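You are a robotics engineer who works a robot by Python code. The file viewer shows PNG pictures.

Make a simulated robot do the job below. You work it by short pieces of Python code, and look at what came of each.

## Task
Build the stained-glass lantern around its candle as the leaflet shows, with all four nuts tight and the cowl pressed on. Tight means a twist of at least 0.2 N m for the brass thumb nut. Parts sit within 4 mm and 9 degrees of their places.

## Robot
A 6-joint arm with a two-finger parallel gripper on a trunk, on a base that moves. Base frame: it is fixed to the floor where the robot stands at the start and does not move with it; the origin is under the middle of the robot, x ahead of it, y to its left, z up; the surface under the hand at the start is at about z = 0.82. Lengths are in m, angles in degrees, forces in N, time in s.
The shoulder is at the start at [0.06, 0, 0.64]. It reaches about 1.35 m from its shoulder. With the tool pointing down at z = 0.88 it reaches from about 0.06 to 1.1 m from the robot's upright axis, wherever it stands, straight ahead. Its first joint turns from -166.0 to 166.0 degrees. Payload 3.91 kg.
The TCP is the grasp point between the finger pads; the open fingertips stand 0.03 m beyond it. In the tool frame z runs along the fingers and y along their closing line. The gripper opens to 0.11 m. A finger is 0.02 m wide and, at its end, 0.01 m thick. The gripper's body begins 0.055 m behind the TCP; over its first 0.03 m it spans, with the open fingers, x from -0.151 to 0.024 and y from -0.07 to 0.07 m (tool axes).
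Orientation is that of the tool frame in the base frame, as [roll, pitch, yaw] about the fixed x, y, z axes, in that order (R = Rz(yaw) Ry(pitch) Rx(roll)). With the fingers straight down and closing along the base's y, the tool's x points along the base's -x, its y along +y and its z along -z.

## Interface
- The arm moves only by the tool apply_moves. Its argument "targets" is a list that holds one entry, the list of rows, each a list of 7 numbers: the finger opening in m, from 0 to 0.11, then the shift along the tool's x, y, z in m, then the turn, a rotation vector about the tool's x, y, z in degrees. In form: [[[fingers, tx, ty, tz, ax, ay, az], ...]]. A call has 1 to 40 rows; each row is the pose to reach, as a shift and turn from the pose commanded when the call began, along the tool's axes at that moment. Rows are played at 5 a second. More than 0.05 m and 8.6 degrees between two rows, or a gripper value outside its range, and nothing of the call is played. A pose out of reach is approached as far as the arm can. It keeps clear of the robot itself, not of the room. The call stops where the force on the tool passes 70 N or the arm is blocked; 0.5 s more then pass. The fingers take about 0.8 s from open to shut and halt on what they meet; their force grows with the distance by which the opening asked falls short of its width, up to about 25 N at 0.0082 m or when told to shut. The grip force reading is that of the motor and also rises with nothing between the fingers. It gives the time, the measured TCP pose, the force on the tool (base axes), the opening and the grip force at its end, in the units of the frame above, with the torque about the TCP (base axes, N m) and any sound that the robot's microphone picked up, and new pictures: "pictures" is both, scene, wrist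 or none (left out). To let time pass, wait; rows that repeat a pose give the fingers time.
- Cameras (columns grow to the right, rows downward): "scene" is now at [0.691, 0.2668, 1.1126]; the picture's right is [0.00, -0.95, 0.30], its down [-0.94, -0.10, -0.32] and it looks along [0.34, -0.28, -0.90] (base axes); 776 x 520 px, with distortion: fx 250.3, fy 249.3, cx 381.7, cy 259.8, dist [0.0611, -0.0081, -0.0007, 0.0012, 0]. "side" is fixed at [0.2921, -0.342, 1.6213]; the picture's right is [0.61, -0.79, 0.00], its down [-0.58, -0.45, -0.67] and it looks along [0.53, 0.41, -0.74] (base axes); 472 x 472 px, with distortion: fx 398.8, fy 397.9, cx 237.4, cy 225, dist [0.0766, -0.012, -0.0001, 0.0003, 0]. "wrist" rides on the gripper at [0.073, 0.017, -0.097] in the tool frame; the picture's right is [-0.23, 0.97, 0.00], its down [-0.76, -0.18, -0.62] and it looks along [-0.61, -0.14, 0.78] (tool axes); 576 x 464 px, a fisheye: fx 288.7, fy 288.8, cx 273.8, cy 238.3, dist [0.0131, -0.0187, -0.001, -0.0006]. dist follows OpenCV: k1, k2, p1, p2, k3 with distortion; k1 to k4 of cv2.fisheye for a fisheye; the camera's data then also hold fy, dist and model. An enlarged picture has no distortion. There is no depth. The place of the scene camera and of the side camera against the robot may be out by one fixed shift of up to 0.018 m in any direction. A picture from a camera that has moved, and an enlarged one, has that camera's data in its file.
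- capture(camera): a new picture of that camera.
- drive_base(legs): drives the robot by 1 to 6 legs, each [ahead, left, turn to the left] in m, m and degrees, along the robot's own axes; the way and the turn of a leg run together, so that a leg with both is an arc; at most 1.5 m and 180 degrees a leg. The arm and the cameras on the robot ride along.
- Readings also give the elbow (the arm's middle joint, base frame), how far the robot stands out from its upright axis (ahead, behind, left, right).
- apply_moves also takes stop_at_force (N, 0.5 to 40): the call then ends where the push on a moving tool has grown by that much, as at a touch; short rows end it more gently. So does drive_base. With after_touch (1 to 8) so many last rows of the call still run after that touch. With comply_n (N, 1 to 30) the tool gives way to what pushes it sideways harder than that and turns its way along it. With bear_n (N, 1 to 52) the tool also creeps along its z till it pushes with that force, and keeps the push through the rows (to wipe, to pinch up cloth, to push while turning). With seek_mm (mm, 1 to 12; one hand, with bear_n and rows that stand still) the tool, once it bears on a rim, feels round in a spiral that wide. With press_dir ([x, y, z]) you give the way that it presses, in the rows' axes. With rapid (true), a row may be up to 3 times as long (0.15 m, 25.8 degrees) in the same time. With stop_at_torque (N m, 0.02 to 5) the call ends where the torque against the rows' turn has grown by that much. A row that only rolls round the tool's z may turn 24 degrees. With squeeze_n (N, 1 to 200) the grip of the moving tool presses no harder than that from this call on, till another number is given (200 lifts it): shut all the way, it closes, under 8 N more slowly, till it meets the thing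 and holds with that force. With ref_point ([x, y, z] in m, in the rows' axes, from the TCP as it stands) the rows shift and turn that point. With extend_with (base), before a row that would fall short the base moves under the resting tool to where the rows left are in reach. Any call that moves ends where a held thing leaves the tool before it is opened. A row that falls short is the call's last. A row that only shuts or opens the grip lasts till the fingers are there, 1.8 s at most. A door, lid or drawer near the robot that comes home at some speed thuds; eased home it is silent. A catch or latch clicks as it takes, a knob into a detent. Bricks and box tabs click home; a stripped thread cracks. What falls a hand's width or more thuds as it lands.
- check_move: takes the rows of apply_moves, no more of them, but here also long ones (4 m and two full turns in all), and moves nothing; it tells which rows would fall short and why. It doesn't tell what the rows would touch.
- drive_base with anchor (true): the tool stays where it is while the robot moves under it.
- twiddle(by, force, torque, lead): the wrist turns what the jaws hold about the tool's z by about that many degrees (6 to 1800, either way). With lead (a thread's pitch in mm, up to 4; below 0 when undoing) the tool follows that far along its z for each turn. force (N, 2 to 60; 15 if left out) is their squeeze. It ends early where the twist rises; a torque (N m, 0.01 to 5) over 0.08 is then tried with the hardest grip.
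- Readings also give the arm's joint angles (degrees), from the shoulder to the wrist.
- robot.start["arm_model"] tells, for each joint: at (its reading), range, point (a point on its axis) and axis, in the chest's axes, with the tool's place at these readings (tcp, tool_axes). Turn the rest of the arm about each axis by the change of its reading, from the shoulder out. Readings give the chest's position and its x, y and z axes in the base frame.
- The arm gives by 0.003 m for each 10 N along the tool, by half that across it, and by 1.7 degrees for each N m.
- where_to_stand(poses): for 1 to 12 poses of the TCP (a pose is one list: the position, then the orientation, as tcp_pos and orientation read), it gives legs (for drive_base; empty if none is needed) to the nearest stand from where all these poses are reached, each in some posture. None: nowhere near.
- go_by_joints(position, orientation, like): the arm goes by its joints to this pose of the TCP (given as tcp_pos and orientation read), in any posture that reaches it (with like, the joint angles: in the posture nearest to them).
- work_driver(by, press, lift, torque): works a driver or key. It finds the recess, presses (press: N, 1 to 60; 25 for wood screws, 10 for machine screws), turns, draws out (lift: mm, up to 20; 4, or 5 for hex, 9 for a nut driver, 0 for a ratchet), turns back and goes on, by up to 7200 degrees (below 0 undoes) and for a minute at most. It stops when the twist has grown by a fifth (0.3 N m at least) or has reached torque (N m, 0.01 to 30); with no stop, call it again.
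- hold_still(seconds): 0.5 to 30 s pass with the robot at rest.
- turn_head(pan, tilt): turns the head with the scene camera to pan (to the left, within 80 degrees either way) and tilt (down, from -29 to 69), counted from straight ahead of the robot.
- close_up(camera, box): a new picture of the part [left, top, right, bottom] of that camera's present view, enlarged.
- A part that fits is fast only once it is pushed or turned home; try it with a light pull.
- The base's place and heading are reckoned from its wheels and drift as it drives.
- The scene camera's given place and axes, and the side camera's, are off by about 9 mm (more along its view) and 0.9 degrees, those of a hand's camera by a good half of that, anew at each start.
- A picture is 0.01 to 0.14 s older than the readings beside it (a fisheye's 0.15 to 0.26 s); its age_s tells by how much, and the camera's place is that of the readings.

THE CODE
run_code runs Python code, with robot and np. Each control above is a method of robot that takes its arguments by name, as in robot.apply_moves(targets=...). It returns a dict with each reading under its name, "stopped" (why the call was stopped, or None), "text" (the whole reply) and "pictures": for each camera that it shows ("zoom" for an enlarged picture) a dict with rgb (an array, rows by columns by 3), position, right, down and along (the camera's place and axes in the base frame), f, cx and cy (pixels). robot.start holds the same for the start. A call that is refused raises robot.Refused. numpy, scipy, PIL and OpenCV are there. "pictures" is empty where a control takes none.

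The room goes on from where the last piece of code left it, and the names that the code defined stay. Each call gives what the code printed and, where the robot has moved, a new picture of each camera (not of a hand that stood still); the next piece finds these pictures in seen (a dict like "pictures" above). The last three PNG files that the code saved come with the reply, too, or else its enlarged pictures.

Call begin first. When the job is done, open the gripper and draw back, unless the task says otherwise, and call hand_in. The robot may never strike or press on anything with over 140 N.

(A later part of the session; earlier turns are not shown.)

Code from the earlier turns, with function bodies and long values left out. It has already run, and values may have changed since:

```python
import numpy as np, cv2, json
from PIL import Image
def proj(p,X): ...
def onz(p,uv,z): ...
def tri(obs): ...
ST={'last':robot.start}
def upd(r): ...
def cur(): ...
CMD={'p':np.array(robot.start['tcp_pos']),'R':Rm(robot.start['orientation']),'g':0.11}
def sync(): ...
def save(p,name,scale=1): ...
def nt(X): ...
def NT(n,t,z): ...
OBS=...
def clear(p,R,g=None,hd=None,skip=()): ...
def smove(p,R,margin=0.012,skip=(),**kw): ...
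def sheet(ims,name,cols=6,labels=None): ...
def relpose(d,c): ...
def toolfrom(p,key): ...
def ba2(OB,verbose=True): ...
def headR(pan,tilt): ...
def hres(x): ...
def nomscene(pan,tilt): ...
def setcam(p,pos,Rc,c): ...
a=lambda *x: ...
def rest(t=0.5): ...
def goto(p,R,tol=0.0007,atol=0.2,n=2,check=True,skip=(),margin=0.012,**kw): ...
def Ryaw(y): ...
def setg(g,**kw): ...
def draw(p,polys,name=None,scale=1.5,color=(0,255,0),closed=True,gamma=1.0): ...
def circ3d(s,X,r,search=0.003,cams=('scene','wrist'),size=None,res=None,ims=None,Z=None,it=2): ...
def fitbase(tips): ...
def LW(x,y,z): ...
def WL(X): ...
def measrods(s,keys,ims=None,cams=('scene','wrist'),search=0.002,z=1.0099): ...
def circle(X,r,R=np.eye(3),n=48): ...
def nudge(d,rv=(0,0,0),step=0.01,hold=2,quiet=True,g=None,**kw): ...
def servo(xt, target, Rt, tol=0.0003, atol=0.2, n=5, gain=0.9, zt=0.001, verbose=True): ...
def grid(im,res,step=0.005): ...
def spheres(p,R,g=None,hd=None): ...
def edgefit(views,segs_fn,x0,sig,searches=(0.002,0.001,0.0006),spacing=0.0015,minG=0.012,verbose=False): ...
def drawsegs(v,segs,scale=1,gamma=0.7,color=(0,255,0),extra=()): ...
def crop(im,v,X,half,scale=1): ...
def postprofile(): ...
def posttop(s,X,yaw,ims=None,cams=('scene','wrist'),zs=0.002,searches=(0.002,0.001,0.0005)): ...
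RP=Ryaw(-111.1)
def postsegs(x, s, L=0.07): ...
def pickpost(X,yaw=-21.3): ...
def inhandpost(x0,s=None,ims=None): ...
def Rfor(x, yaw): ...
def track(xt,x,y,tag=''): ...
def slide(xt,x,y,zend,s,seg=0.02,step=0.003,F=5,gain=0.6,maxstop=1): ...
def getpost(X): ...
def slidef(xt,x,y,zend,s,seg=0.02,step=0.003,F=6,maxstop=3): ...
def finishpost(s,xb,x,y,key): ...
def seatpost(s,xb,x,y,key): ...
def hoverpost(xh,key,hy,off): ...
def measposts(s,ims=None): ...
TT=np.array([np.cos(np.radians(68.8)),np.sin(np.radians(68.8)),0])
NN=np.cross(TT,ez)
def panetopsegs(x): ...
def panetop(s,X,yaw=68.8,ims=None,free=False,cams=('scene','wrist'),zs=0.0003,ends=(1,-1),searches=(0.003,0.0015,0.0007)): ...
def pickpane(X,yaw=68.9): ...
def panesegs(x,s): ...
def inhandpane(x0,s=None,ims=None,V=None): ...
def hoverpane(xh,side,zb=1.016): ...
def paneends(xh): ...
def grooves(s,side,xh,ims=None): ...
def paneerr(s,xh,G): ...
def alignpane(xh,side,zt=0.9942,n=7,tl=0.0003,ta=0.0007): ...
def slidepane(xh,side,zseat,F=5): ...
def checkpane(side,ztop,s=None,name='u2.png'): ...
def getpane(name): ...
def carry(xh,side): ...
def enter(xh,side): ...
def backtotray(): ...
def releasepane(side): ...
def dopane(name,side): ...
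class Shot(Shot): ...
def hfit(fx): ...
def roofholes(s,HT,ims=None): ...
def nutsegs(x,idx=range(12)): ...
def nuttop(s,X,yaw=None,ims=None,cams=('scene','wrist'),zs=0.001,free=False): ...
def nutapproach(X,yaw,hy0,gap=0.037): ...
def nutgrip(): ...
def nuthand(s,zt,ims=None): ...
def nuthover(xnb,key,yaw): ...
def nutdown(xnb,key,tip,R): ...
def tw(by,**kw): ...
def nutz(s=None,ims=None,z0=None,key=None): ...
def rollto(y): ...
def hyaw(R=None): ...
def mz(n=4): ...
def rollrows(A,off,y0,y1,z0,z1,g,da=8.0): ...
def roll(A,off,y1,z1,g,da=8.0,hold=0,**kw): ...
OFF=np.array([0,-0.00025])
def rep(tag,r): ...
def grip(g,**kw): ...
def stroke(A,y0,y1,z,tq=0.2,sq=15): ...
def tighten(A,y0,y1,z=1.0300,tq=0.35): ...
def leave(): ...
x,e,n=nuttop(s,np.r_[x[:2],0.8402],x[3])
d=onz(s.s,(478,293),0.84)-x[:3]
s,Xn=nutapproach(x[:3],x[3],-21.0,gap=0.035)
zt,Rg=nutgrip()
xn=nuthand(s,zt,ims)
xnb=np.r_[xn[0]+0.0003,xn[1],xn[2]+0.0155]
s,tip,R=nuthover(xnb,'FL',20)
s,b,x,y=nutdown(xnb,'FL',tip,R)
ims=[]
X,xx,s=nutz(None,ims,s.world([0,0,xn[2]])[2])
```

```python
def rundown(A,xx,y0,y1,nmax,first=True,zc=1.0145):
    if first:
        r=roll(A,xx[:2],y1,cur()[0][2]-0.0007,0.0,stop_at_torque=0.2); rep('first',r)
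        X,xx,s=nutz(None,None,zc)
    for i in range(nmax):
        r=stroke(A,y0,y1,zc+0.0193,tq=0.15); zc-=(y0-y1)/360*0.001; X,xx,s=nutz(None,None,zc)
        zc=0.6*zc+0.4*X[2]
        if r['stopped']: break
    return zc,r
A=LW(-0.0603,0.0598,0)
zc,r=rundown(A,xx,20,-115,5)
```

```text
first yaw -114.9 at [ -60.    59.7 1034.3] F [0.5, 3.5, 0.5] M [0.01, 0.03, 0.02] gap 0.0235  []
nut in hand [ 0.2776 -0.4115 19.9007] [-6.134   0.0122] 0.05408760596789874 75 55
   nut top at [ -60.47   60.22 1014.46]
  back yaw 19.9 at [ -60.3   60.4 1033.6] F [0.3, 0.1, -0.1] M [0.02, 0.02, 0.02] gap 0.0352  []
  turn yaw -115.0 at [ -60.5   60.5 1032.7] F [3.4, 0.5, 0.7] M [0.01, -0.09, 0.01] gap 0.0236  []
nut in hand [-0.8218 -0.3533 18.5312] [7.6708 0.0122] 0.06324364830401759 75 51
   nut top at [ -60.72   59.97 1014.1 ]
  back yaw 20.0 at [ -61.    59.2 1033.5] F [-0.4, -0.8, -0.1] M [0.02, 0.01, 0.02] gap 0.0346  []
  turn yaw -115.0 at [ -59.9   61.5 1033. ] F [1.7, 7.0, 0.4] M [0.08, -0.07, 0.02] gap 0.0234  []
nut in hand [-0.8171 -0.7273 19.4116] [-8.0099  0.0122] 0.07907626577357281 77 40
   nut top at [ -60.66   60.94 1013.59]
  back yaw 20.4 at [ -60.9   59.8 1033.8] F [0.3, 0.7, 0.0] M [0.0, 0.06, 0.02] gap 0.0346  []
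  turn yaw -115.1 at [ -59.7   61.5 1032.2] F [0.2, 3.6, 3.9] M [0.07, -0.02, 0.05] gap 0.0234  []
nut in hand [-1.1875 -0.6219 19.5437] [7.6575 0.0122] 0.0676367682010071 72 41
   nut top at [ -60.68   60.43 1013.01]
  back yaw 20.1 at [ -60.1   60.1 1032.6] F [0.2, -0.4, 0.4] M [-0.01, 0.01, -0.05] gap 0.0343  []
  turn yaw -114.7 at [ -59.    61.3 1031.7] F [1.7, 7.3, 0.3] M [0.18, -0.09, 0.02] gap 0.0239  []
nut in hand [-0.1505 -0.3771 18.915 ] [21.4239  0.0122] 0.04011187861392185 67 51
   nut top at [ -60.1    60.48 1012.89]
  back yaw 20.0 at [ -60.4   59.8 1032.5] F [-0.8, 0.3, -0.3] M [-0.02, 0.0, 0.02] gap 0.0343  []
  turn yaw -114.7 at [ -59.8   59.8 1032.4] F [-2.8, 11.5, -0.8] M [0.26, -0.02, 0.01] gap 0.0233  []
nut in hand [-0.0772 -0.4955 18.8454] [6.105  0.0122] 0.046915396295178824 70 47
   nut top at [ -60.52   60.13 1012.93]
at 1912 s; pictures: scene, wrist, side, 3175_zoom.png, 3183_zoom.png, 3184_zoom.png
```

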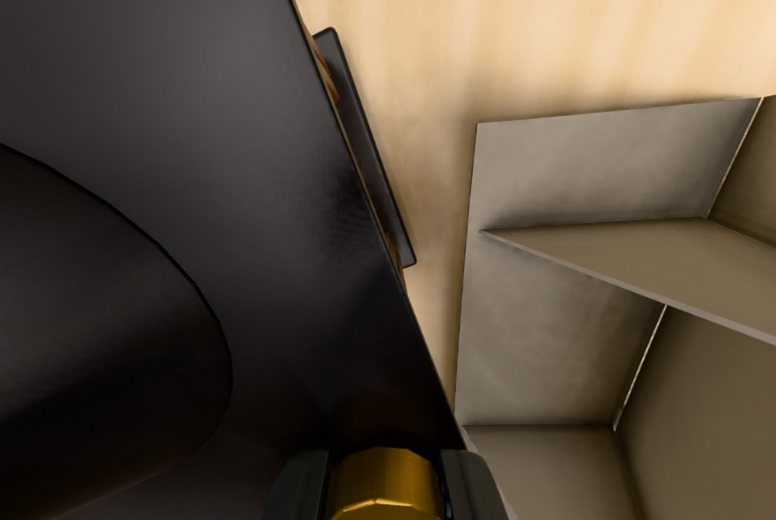

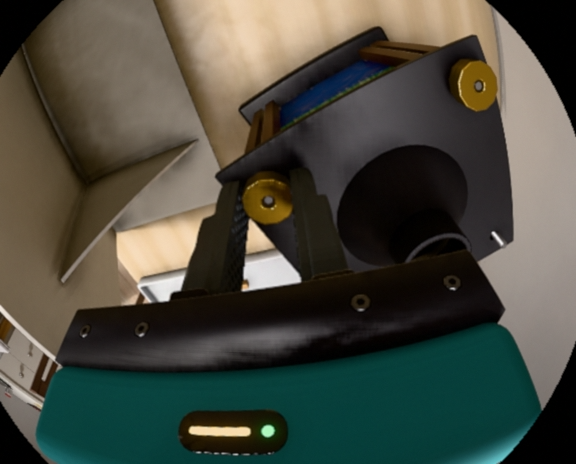

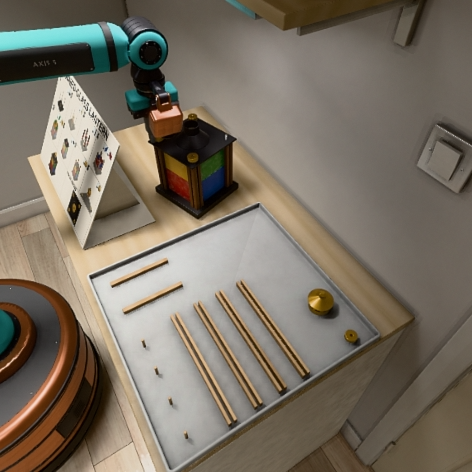

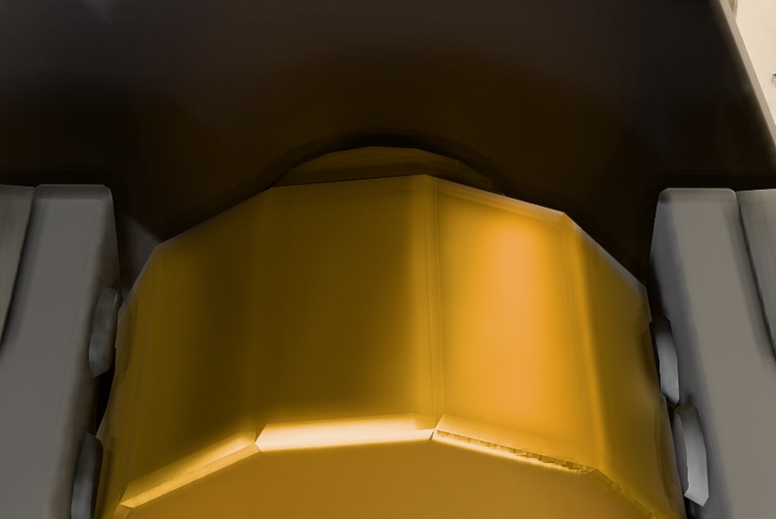

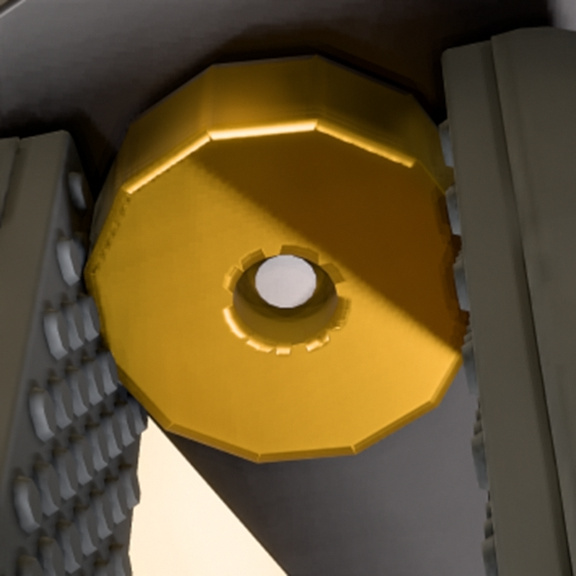

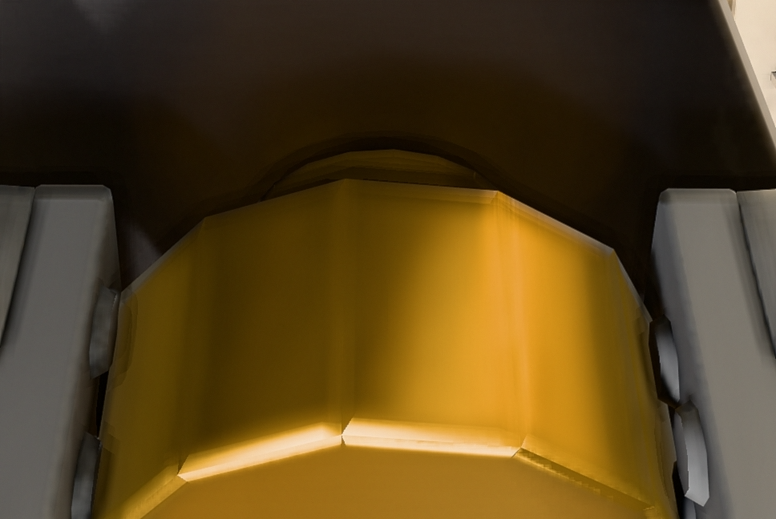

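```python
A=LW(-0.0604,0.0604,0)
zc,r=rundown(A,xx,20,-115,7,first=False,zc=zc)
```

```text
back yaw 19.9 at [ -60.3   61.2 1030.8] F [-0.4, 0.3, -0.7] M [-0.02, -0.01, 0.03] gap 0.0346  []
  turn yaw -115.3 at [ -60.5   60.5 1031. ] F [-0.2, 5.3, 0.4] M [0.01, -0.03, 0.07] gap 0.0236  []
nut in hand [ 0.2176 -0.4306 19.224 ] [-8.1592  0.0122] 0.05785087752088809 76 53
   nut top at [ -60.62   60.45 1012.12]
  back yaw 20.0 at [ -60.1   61.4 1032.4] F [0.6, 0.3, -0.9] M [0.01, -0.02, 0.03] gap 0.0346  []
  turn yaw -114.9 at [ -61.    60.6 1030.4] F [3.6, -9.2, 0.3] M [-0.26, -0.11, 0.01] gap 0.0235  []
nut in hand [-0.2614 -0.2775 18.8619] [6.2066 0.0122] 0.05112799471931771 65 50
   nut top at [ -60.73   60.19 1011.75]
  back yaw 20.0 at [ -60.4   62.8 1031.2] F [-0.3, 0.5, 0.1] M [0.05, 0.0, -0.01] gap 0.0343  []
  turn yaw -114.9 at [ -59.9   59.9 1030. ] F [-0.4, -4.8, -0.1] M [-0.04, -0.03, 0.02] gap 0.0233  []
nut in hand [ 0.3196 -0.399  18.5782] [-8.9453  0.0122] 0.07291487681284596 75 48
   nut top at [ -60.46   60.14 1011.37]
  back yaw 19.8 at [ -60.1   61.  1030.8] F [0.1, 0.3, -0.3] M [0.02, 0.03, -0.01] gap 0.0343  []
  turn yaw -115.0 at [ -60.4   60.7 1030.7] F [3.6, -4.3, 2.5] M [0.0, -0.04, -0.01] gap 0.0235  []
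nut in hand [-0.2574 -0.329  19.6615] [6.5397 0.0122] 0.056773878968205634 71 50
   nut top at [ -60.59   60.24 1011.01]
  back yaw 20.3 at [ -60.3   60.1 1030.6] F [0.4, 0.2, -0.5] M [-0.02, 0.03, -0.01] gap 0.0344  []
  turn yaw -114.6 at [ -60.5   60.1 1028.2] F [1.0, -4.2, -2.6] M [-0.11, -0.03, 0.11] gap 0.0236  []
nut in hand [-0.2506 -0.4513 18.2427] [-8.0396  0.0122] 0.0776766900790852 72 45
   nut top at [ -60.72   60.13 1010.33]
  back yaw 19.8 at [ -60.3   60.4 1028.5] F [-0.1, 0.5, -0.2] M [-0.01, 0.02, -0.01] gap 0.0343  []
  turn yaw -5.4 at [ -60.8   60.5 1028.3] F [1.0, -2.2, 0.5] M [-0.07, -0.02, -0.12] gap 0.0236 stopped in row 4: the torque grew by the amount asked; the commanded pose is now the measured one []
nut in hand [ 0.076  -0.4157 18.373 ] [8.457  0.0125] 0.050611654415761174 71 56
   nut top at [ -60.61   59.83 1010.35]
at 1984 s; pictures: scene, wrist, side, 3239_zoom.png, 3249_zoom.png, 3250_zoom.png
```

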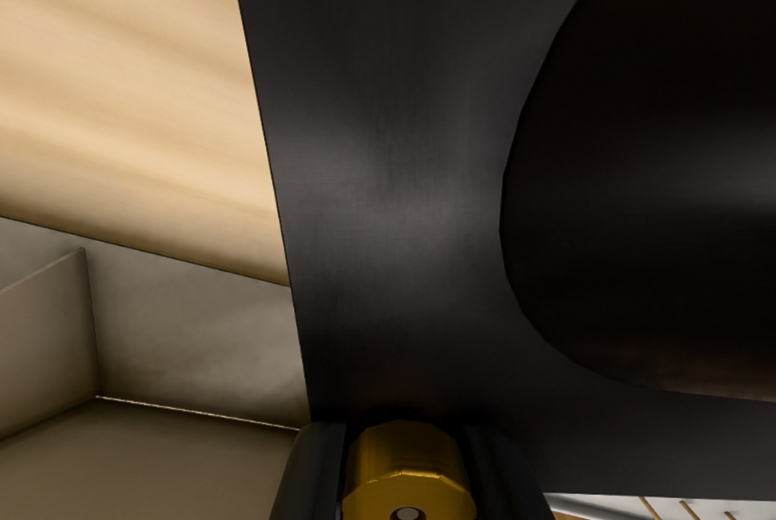

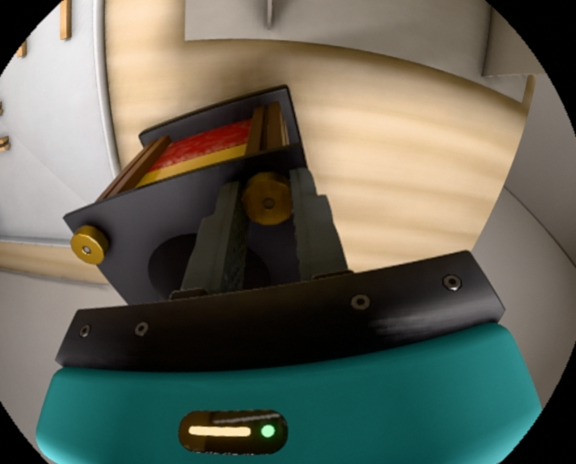

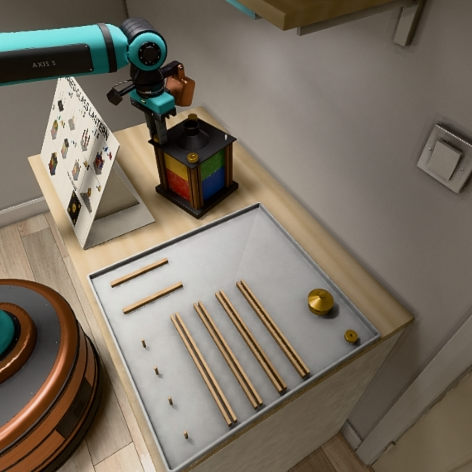

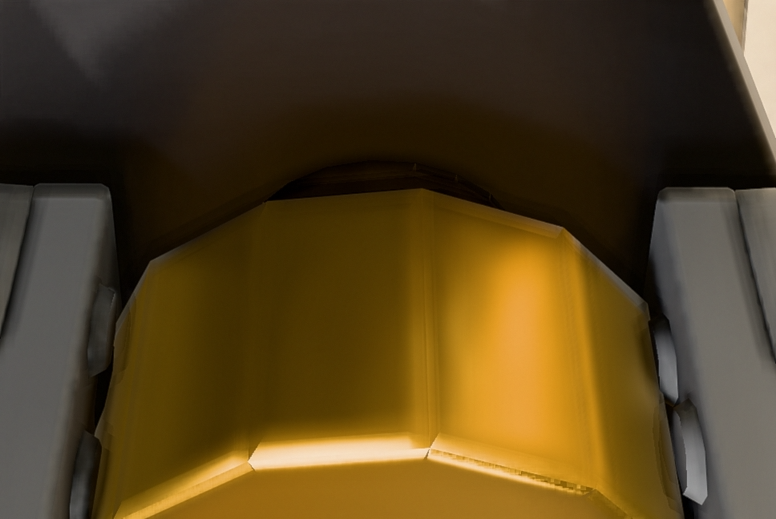

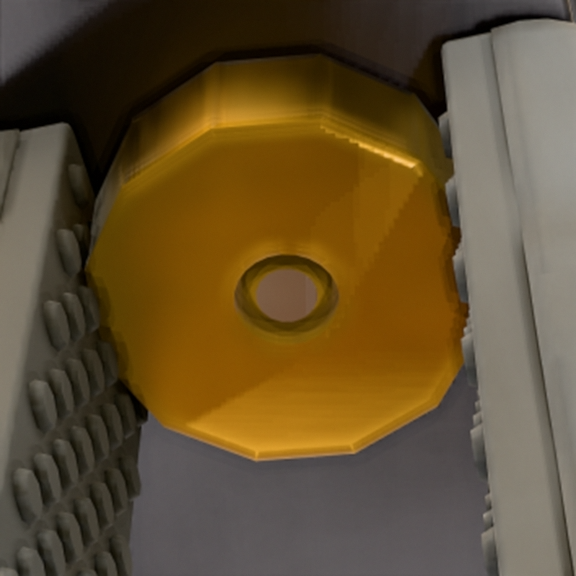

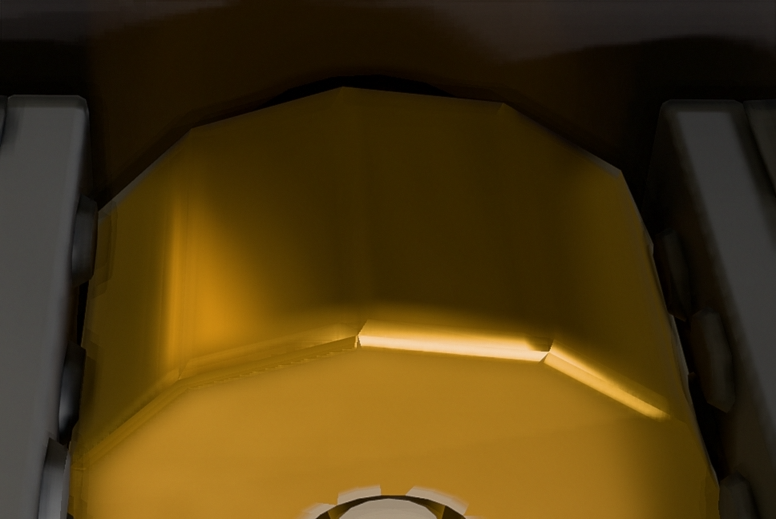

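```python
def tighten2(A,ylo,back=135,z=1.0298,tq=0.33,nmax=3,y0=None):
    H=[]; y0=hyaw() if y0 is None else y0
    for j in range(nmax):
        if CMD['g']<0.03: grip(0.035)
        r=roll(A,OFF,y0,z,0.035,hold=2) if abs(y0-hyaw())>1 else None
        for k in range(3):
            p,R=cur(); d=np.r_[A[:2],z]-(p+R@np.r_[OFF,0])
            if np.abs(d).max()<0.0006: break
            r=nudge(d*0.7)
        r=grip(0.0,squeeze_n=200); assert 0.021<r['finger_gap']<0.027,r['text']
        Xa,xa,s=nutz(None,None,1.0105); ya=hyaw(); h=[]; gp=[]; done=False
        while hyaw()-3>ylo:
            r=upd(robot.apply_moves(targets=[[[0,0,0,0,0,0,1.5],[0,0,0,0,0,0,3.0]]])); h.append(r['moment'][2]); gp.append(round(r['finger_gap']*1000,1))
            extra=[l for l in r['text'].split('\n') if l.split(':')[0] not in('clock','tcp_pos','orientation','wrist_force','mean force','moment','finger_gap','grasp_force','joint angles','elbow','robot x, y, heading','stands out','chest position','chest axes','head pan, tilt')]
            if extra: print(extra)
            assert not r['stopped'] and np.linalg.norm(r['wrist_force'])<14,r['text']
            if (len(h)>=4 and np.mean(h[-3:])>=tq) or sum(v>=tq+0.04 for v in H+h)>=2: done=True; break
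        H+=h; print('  torques',h,'\n  gaps',gp,'F',r['wrist_force'])
        Xb,xb_,s=nutz(None,None,1.0105); print('  hand turned %.1f, slip %.1f'%(ya-hyaw(),(xa[3]-xb_[3]+15)%30-15))
        if done: break
        y0=hyaw()+back
    rest(1.0); grip(0.039); sync(); return H
H=tighten2(LW(-0.0606,0.0601,0),-115)
```

```text
nut in hand [ 0.8969 -0.4189 18.6698] [8.2421 0.0125] 0.05268780833479652 71 52
   nut top at [ -60.76   59.82 1010.95]
["joints allow a turn about the tool's z of: [180.0, -150.0]"]
["joints allow a turn about the tool's z of: [180.0, -150.0]"]
["joints allow a turn about the tool's z of: [180.0, -160.0]"]
["joints allow a turn about the tool's z of: [180.0, -160.0]"]
["joints allow a turn about the tool's z of: [170.0, -160.0]"]
["joints allow a turn about the tool's z of: [170.0, -170.0]"]
["joints allow a turn about the tool's z of: [170.0, -170.0]"]
["joints allow a turn about the tool's z of: [160.0, -170.0]"]
["joints allow a turn about the tool's z of: [160.0, -180.0]"]
["joints allow a turn about the tool's z of: [160.0, -180.0]"]
["joints allow a turn about the tool's z of: [150.0, -180.0]"]
["joints allow a turn about the tool's z of: [150.0, -180.0]"]
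["joints allow a turn about the tool's z of: [150.0, -190.0]"]
["joints allow a turn about the tool's z of: [150.0, -190.0]"]
["joints allow a turn about the tool's z of: [140.0, -190.0]"]
["joints allow a turn about the tool's z of: [140.0, -200.0]"]
["joints allow a turn about the tool's z of: [140.0, -200.0]"]
["joints allow a turn about the tool's z of: [130.0, -200.0]"]
["joints allow a turn about the tool's z of: [130.0, -210.0]"]
["joints allow a turn about the tool's z of: [130.0, -210.0]"]
["joints allow a turn about the tool's z of: [120.0, -210.0]"]
["joints allow a turn about the tool's z of: [120.0, -210.0]"]
["joints allow a turn about the tool's z of: [120.0, -220.0]"]
["joints allow a turn about the tool's z of: [120.0, -220.0]"]
["joints allow a turn about the tool's z of: [110.0, -220.0]"]
["joints allow a turn about the tool's z of: [110.0, -230.0]"]
["joints allow a turn about the tool's z of: [110.0, -230.0]"]
["joints allow a turn about the tool's z of: [100.0, -230.0]"]
["joints allow a turn about the tool's z of: [100.0, -240.0]"]
["joints allow a turn about the tool's z of: [100.0, -240.0]"]
["joints allow a turn about the tool's z of: [90.0, -240.0]"]
["joints allow a turn about the tool's z of: [90.0, -240.0]"]
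["joints allow a turn about the tool's z of: [90.0, -250.0]"]
["joints allow a turn about the tool's z of: [90.0, -250.0]"]
["joints allow a turn about the tool's z of: [80.0, -250.0]"]
["joints allow a turn about the tool's z of: [80.0, -260.0]"]
  torques [0.12, 0.19, 0.14, 0.16, 0.21, 0.2, 0.23, 0.16, 0.2, 0.2, 0.25, 0.18, 0.19, 0.22, 0.22, 0.23, 0.3, 0.31, 0.28, 0.27, 0.23, 0.28, 0.28, 0.27, 0.28, 0.31, 0.25, 0.28, 0.28, 0.27, 0.32, 0.3, 0.14, 0.28, 0.25, 0.25] 
  gaps [23.3, 23.3, 23.3, 23.3, 23.3, 23.3, 23.3, 23.3, 23.3, 23.3, 23.3, 23.3, 23.3, 23.3, 23.3, 23.3, 23.3, 23.4, 23.4, 23.4, 23.4, 23.4, 23.4, 23.4, 23.4, 23.4, 23.4, 23.4, 23.4, 23.4, 23.3, 23.4, 23.6, 24.3, 24.2, 24.6] F [5.1, -0.5, 0.7]
nut in hand [ 0.3418 -0.2496 19.0117] [-4.6046  0.0122] 0.059556688537729954 76 52
   nut top at [ -60.46   60.38 1010.48]
  hand turned 107.6, slip 12.8
nut in hand [-0.2809 -0.3697 18.1545] [10.077   0.0125] 0.04611026556222882 72 55
   nut top at [ -60.4    60.6  1010.59]
["joints allow a turn about the tool's z of: [210.0, -120.0]"]
["joints allow a turn about the tool's z of: [210.0, -130.0]"]
["joints allow a turn about the tool's z of: [210.0, -130.0]"]
["joints allow a turn about the tool's z of: [200.0, -130.0]"]
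["joints allow a turn about the tool's z of: [200.0, -140.0]"]
["joints allow a turn about the tool's z of: [200.0, -140.0]"]
["joints allow a turn about the tool's z of: [190.0, -140.0]"]
["joints allow a turn about the tool's z of: [190.0, -150.0]"]
["joints allow a turn about the tool's z of: [190.0, -150.0]"]
["joints allow a turn about the tool's z of: [180.0, -150.0]"]
["joints allow a turn about the tool's z of: [180.0, -150.0]"]
["joints allow a turn about the tool's z of: [180.0, -160.0]"]
["joints allow a turn about the tool's z of: [180.0, -160.0]"]
["joints allow a turn about the tool's z of: [170.0, -160.0]"]
["joints allow a turn about the tool's z of: [170.0, -170.0]"]
  torques [0.26, 0.24, 0.18, 0.18, 0.1, 0.11, 0.07, -0.01, -0.05, -0.05, 0.02, 0.19, 0.31, 0.36, 0.34] 
  gaps [24.6, 24.7, 24.8, 24.8, 24.8, 24.8, 24.8, 24.6, 24.2, 23.9, 23.4, 23.3, 23.4, 23.4, 23.4] F [0.3, 0.1, -0.2]
nut in hand [ 0.3687 -0.6221 18.6406] [5.7585 0.0122] 0.08361100596514462 78 46
   nut top at [ -61.04   60.55 1010.45]
  hand turned 44.9, slip 4.3
at 2045 s; pictures: scene, wrist, side, 3313_zoom.png, 3332_zoom.png, 3333_zoom.png
```

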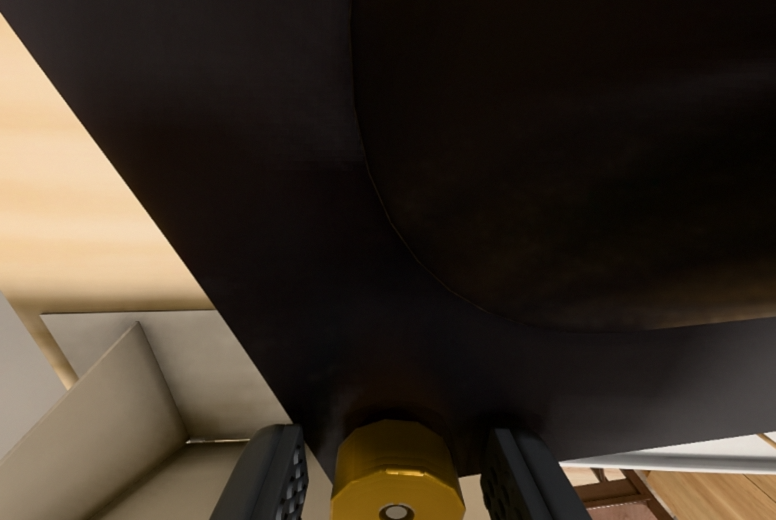

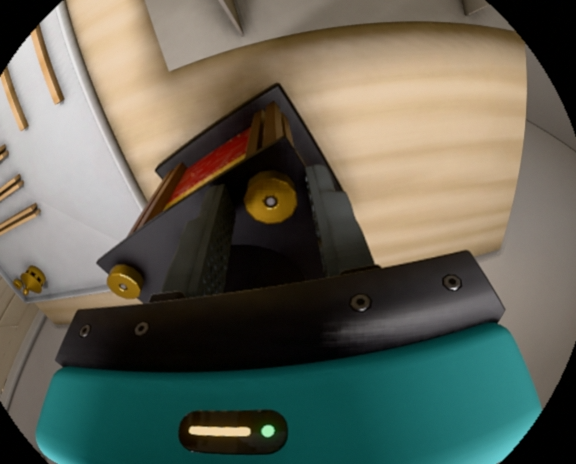

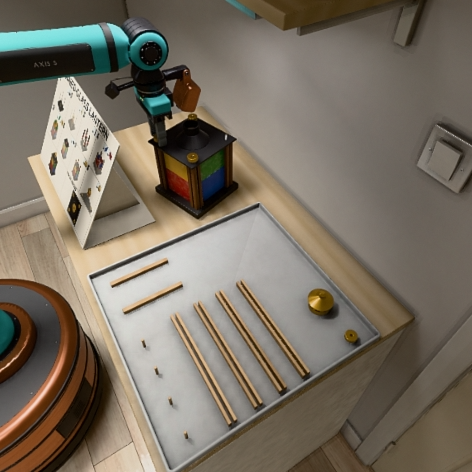

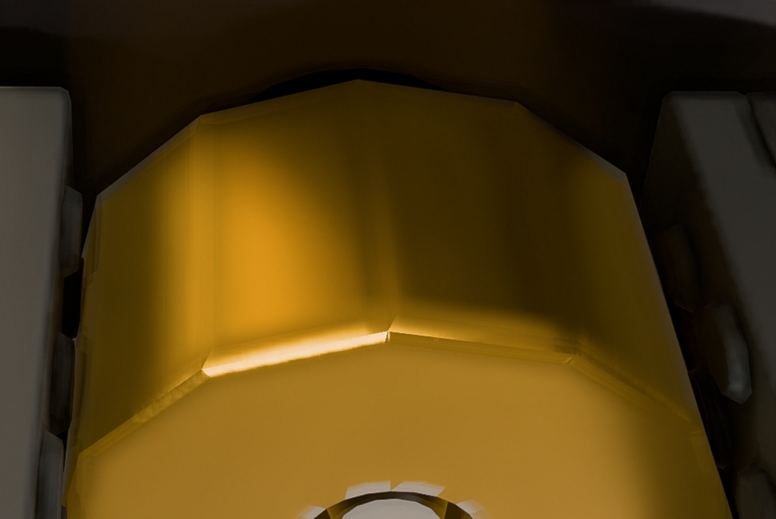

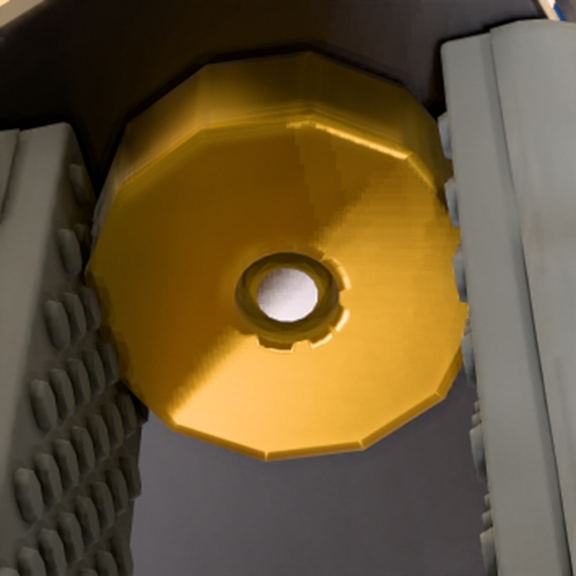

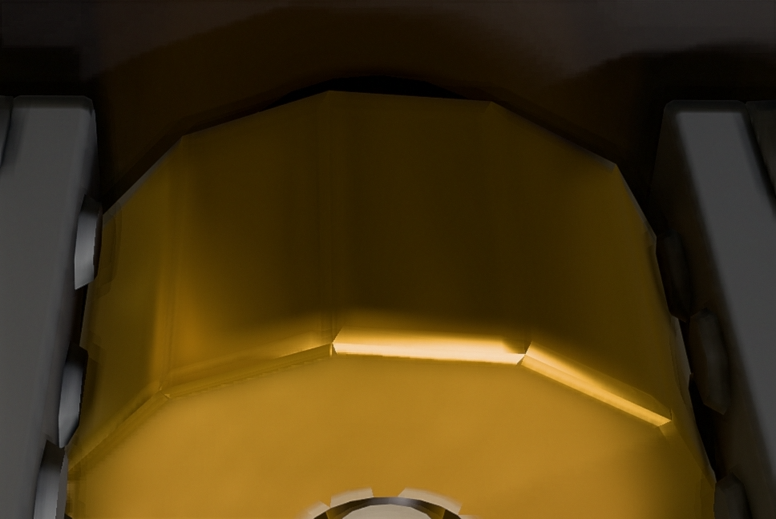

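```python
leave()
smove(NT(0.76,0.13,1.04),RP,g=0.037,quiet=True)
goto(NT(0.79,0.07,0.99),RP,n=1)
s=Shot(); print(proj(s.s,NT(0.81,0.03,0.84)),proj(s.w,NT(0.81,0.03,0.84)))
```

```text
t 2055.9 p [0.7594, -0.2328, 0.989] o [-179.9, -0.1, 68.9] F [0.0, 0.1, 1.2] M [0.0, 0.02, 0.0] gap 0.0372 gf 0.1   {'mean force': [-0.16, 0.27, 0.08]}
[354.0493 211.5784] [298.8544 161.9866]
at 2056 s; pictures: scene, wrist, side
```

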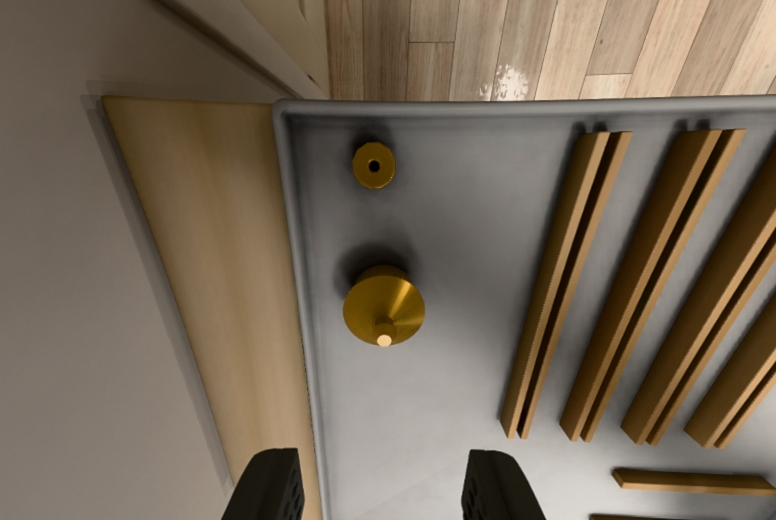

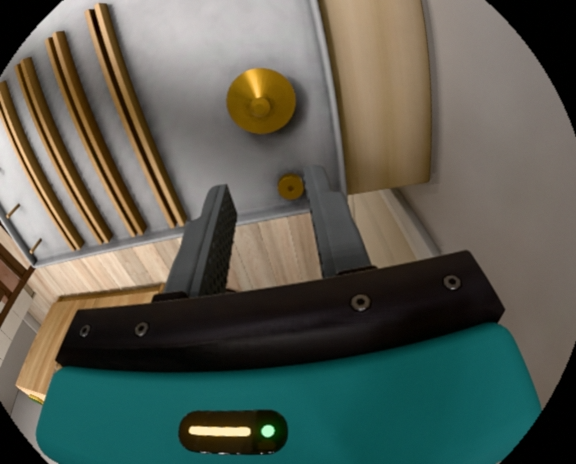

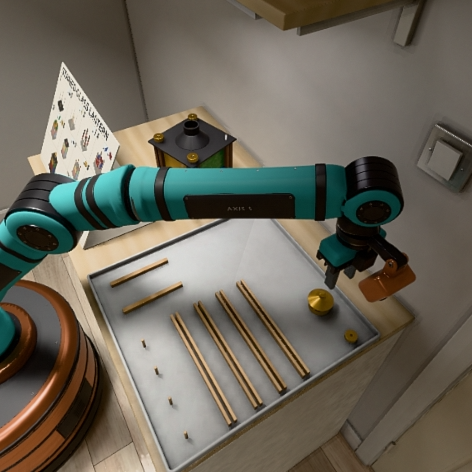

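```python
X0=onz(s.s,(374,166),0.8402); print(X0,nt(X0), onz(s.w,(290,187),0.8402))
ims=[]; x4,e,n=nuttop(s,X0,None,ims); print(x4,e,n)
K0=tri([(s.s,(384,341)),(s.w,(260,107))]) if 0 else None
for nm,uv,z in(('wallN',(290,166),0.83),('wallT',(374,116),0.83)): d=onz(s.s,uv,z)-x4[:3]; print(nm,d@NN,d@TT)
Xc=onz(s.w,(261,101),0.87); print(Xc,nt(Xc))
vs_=s.zoom('scene',Xc,150); vw_=s.zoom('wrist',Xc,110)
save(vs_['rgb'],'a.png') if 0 else None
sheet(ims,'s.png'); Image.fromarray(vs_['rgb']).save('a.png'); Image.fromarray(vw_['rgb']).save('b.png')
```

```text
[ 0.7409 -0.2961  0.8402] [0.7979 0.003  0.8402] [ 0.7412 -0.2936  0.8402]
[ 0.741  -0.2963  0.8394 11.8769  0.0123] 0.09736436286197894 141
wallN 0.052085912380595005 0.0015865598196639287
wallT 0.00020412567314533726 -0.026103558006870066
[ 0.7701 -0.2043  0.87  ] [0.7906 0.0991 0.87  ]
at 2056 s; pictures: s.png, a.png, b.png
```

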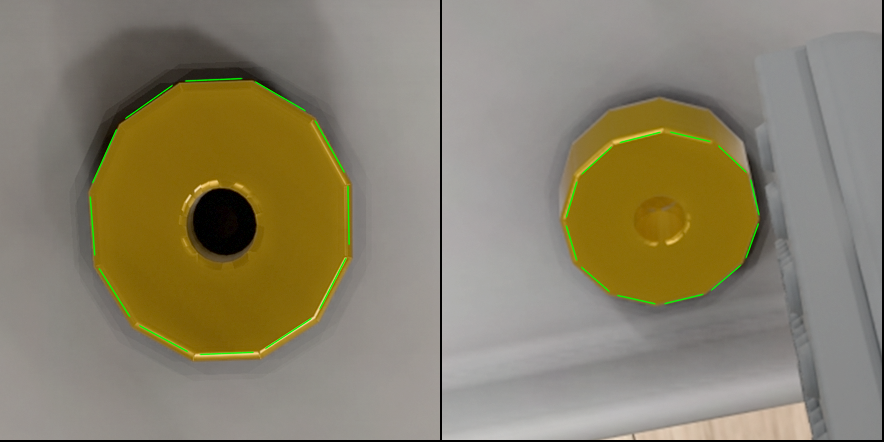

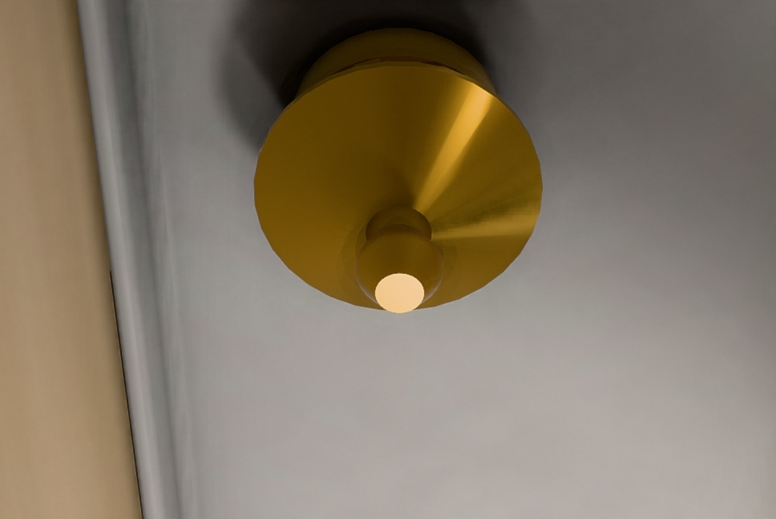

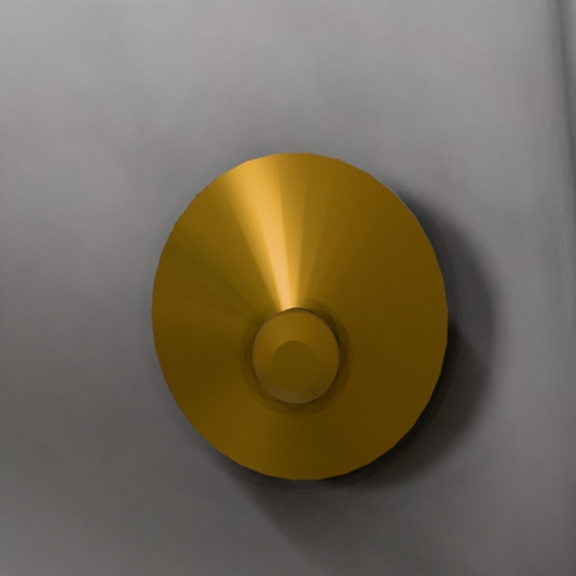

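```python
KT,e=tri([(vs_,(399.5,293)),(vw_,(294,364))]); print(KT,e,nt(KT))
CR,e=tri([(vs_,(398,186)),(vw_,(299.5,316))]); print(CR,e)
print('rim r',np.linalg.norm(onz(vs_,(254,188),CR[2])-onz(vs_,(543,188),CR[2]))/2, 'knob top r',np.linalg.norm(onz(vs_,(375,293),KT[2])-onz(vs_,(424,293),KT[2]))/2,'knob r',np.linalg.norm(onz(vs_,(356,268),KT[2]-0.007)-onz(vs_,(442,268),KT[2]-0.007))/2)
d=KT-x4[:3]; print(d@NN,d@TT)
OBS['cowl']=([nt(KT)[0]-0.028,nt(KT)[1]-0.028,0.8],[nt(KT)[0]+0.028,nt(KT)[1]+0.028,KT[2]+0.001])
print(clear([x4[0],x4[1],0.8595],Ryaw(-108),0.037,skip=('table',)))
```

```text
[ 0.7676 -0.2069  0.8814] [0.1473 0.1473] [0.7892 0.0957 0.8814]
[ 0.768  -0.2059  0.8485] [0.0238 0.0238]
rim r 0.028846916162905953 knob top r 0.004025486916019719 knob r 0.007392166659862082
-0.007530004666341966 0.0930018798475454
[(0.05, 'body', 'cowl'), (0.053, 'fing', 'cowl'), (0.065, 'wcam', 'cowl')]
at 2056 s; pictures: none, as the robot has not moved
```

```python
goto([x4[0],x4[1],0.94],Ryaw(-108),n=1)
s=Shot(); x,e,n=nuttop(s,np.r_[x4[:2],0.8402],x4[3]); print(x,e,n)
s,Xn=nutapproach(x[:3],x[3],-108.0,gap=0.037); print(Xn,hyaw())
```

```text
t 2058.5 p [0.7409, -0.2955, 0.9397] o [-179.9, 0.3, 71.9] F [0.0, -0.3, -0.5] M [0.01, 0.02, 0.01] gap 0.0372 gf 0.1   {'mean force': [-0.03, 0.2, 0.02]}
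[ 0.7406 -0.2959  0.8399 11.1262  0.0123] 0.06717253780112072 132
t 2060.8 p [0.7411, -0.2956, 0.8953] o [179.8, -0.2, 70.9] F [0.4, 0.2, -0.5] M [-0.01, -0.01, -0.02] gap 0.0372 gf 0.0   {'mean force': [0.09, 0.09, 0.32]}
check [ 0.7408 -0.2955  0.8402 10.9815  0.0123] 0.08188842460811677 72
  servo [-0.49  1.55 -4.08] [0.22 0.01 0.24]
  servo [ 0.45  0.5  -0.21] [ 0.07 -0.06 -0.31]
  servo [ 0.03 -0.43 -0.52] [ 0.06 -0.08  0.22]
[ 0.7407 -0.2957  0.84  ] -109.10000000000001
at 2067 s; pictures: scene, wrist, side, s.png
```

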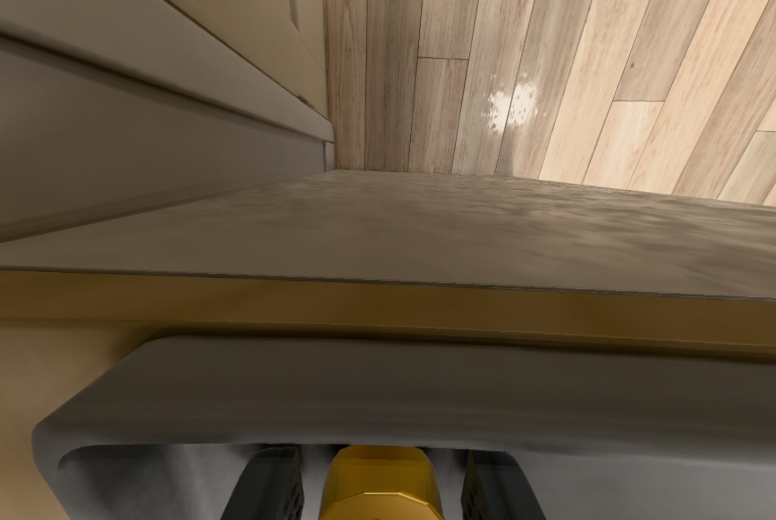

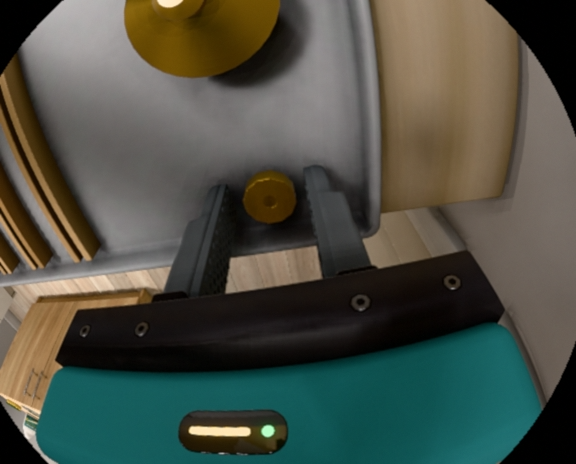

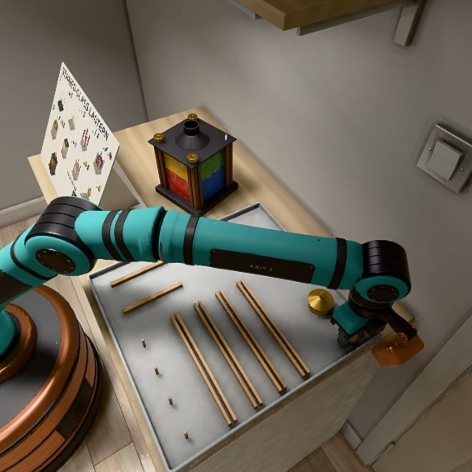

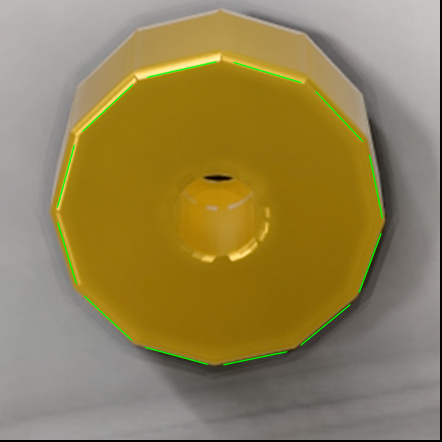

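```python
zt,Rg=nutgrip(); s=Shot(); ims=[]; xn=nuthand(s,zt,ims); sheet(ims,'s2.png')
xnb=np.r_[xn[0]+0.0003,xn[1],xn[2]+0.0155]; print(xnb)
s,tip,R=nuthover(xnb,'BR',-85); print(WL(tip)*1000)
```

```text
t 2067.8 p [0.7416, -0.295, 0.8602] o [-179.9, 0.0, 70.9] F [-0.6, -0.7, -0.4] M [0.02, -0.01, -0.02] gap 0.0231 gf 25.2   {'mean force': [-0.02, -0.02, 0.07]}
nut in hand [-0.2067 -0.2391 20.0731] [8.4334 0.0122] 0.036050247537678916 71 65
[ 0.0001 -0.0002  0.0356]
Traceback (most recent call last):
  File "code132", line 3, in <module>
    s,tip,R=nuthover(xnb,'BR',-85); print(WL(tip)*1000)
            ~~~~~~~~^^^^^^^^^^^^^^
  File "code97", line 4, in nuthover
    smove([p[0],p[1],1.10],R0,quiet=True,skip=('tpanes',))
    ~~~~~^^^^^^^^^^^^^^^^^^^^^^^^^^^^^^^^^^^^^^^^^^^^^^^^^
  File "code16", line 59, in smove
    if c[0]<margin: raise RuntimeError('clearance %s'%(c,))
                    ^^^^^^^^^^^^^^^^^^^^^^^^^^^^^^^^^^^^^^^
RuntimeError: clearance (-0.028, 'upper', 'table', np.float64(0.69))
at 2071 s; pictures: scene, wrist, side, s2.png
```

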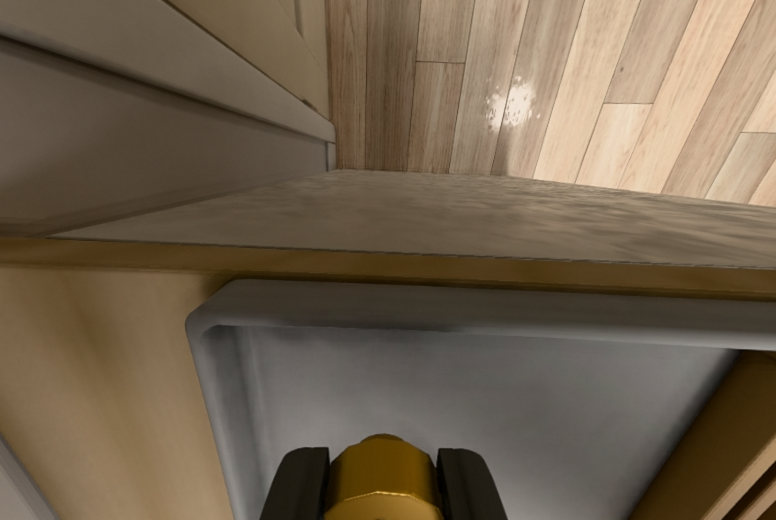

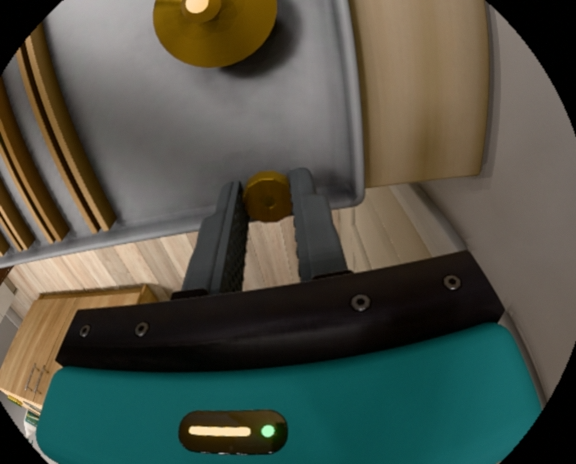

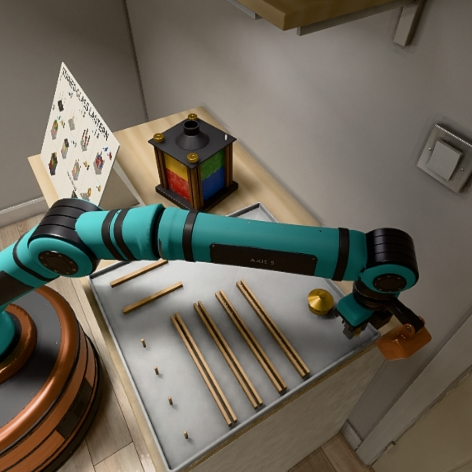

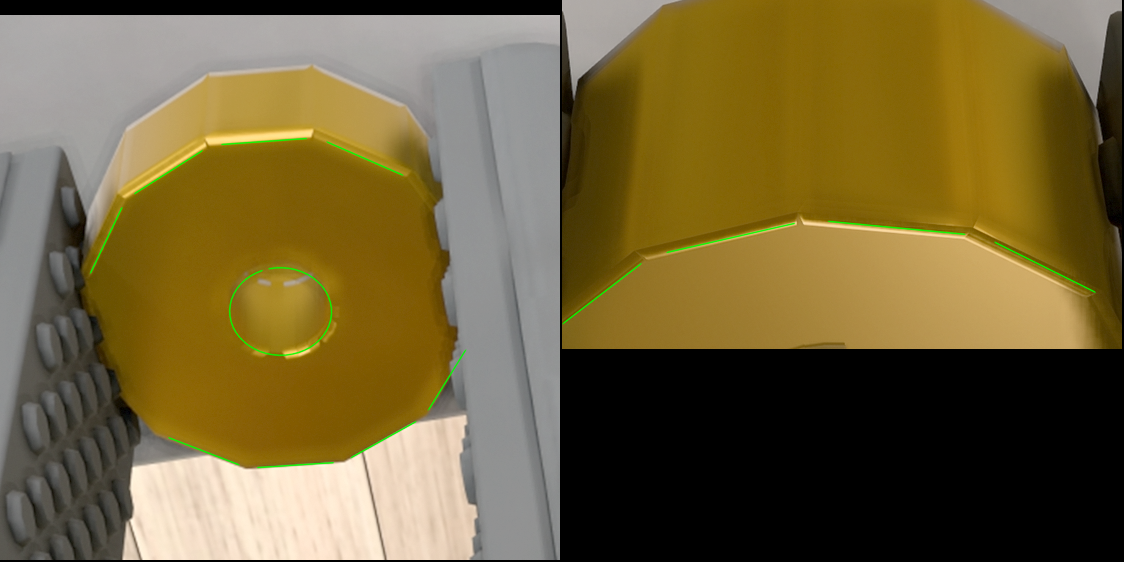

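```python
p,R0=cur()
smove([p[0],p[1],0.96],R0,quiet=True)
smove(NT(0.68,0.12,1.0),R0,quiet=True)
s,tip,R=nuthover(xnb,'BR',-85); print(WL(tip)*1000); print(ST['joint angles'] if 'joint angles' in ST else '')
```

```text
t 2080.9 p [0.9453, 0.1981, 1.0672] o [-179.9, 0.1, 94.8] F [-0.1, 0.7, 0.0] M [0.01, 0.01, 0.02] gap 0.0231 gf 25.3   {'mean force': [-0.08, 0.5, -0.49]}
BR off mm [-0.85  0.3   0.03] e 0.20 r 1.98
[  59.1453  -59.6957 1009.925 ]
at 2081 s; pictures: scene, wrist, side, s.png
```

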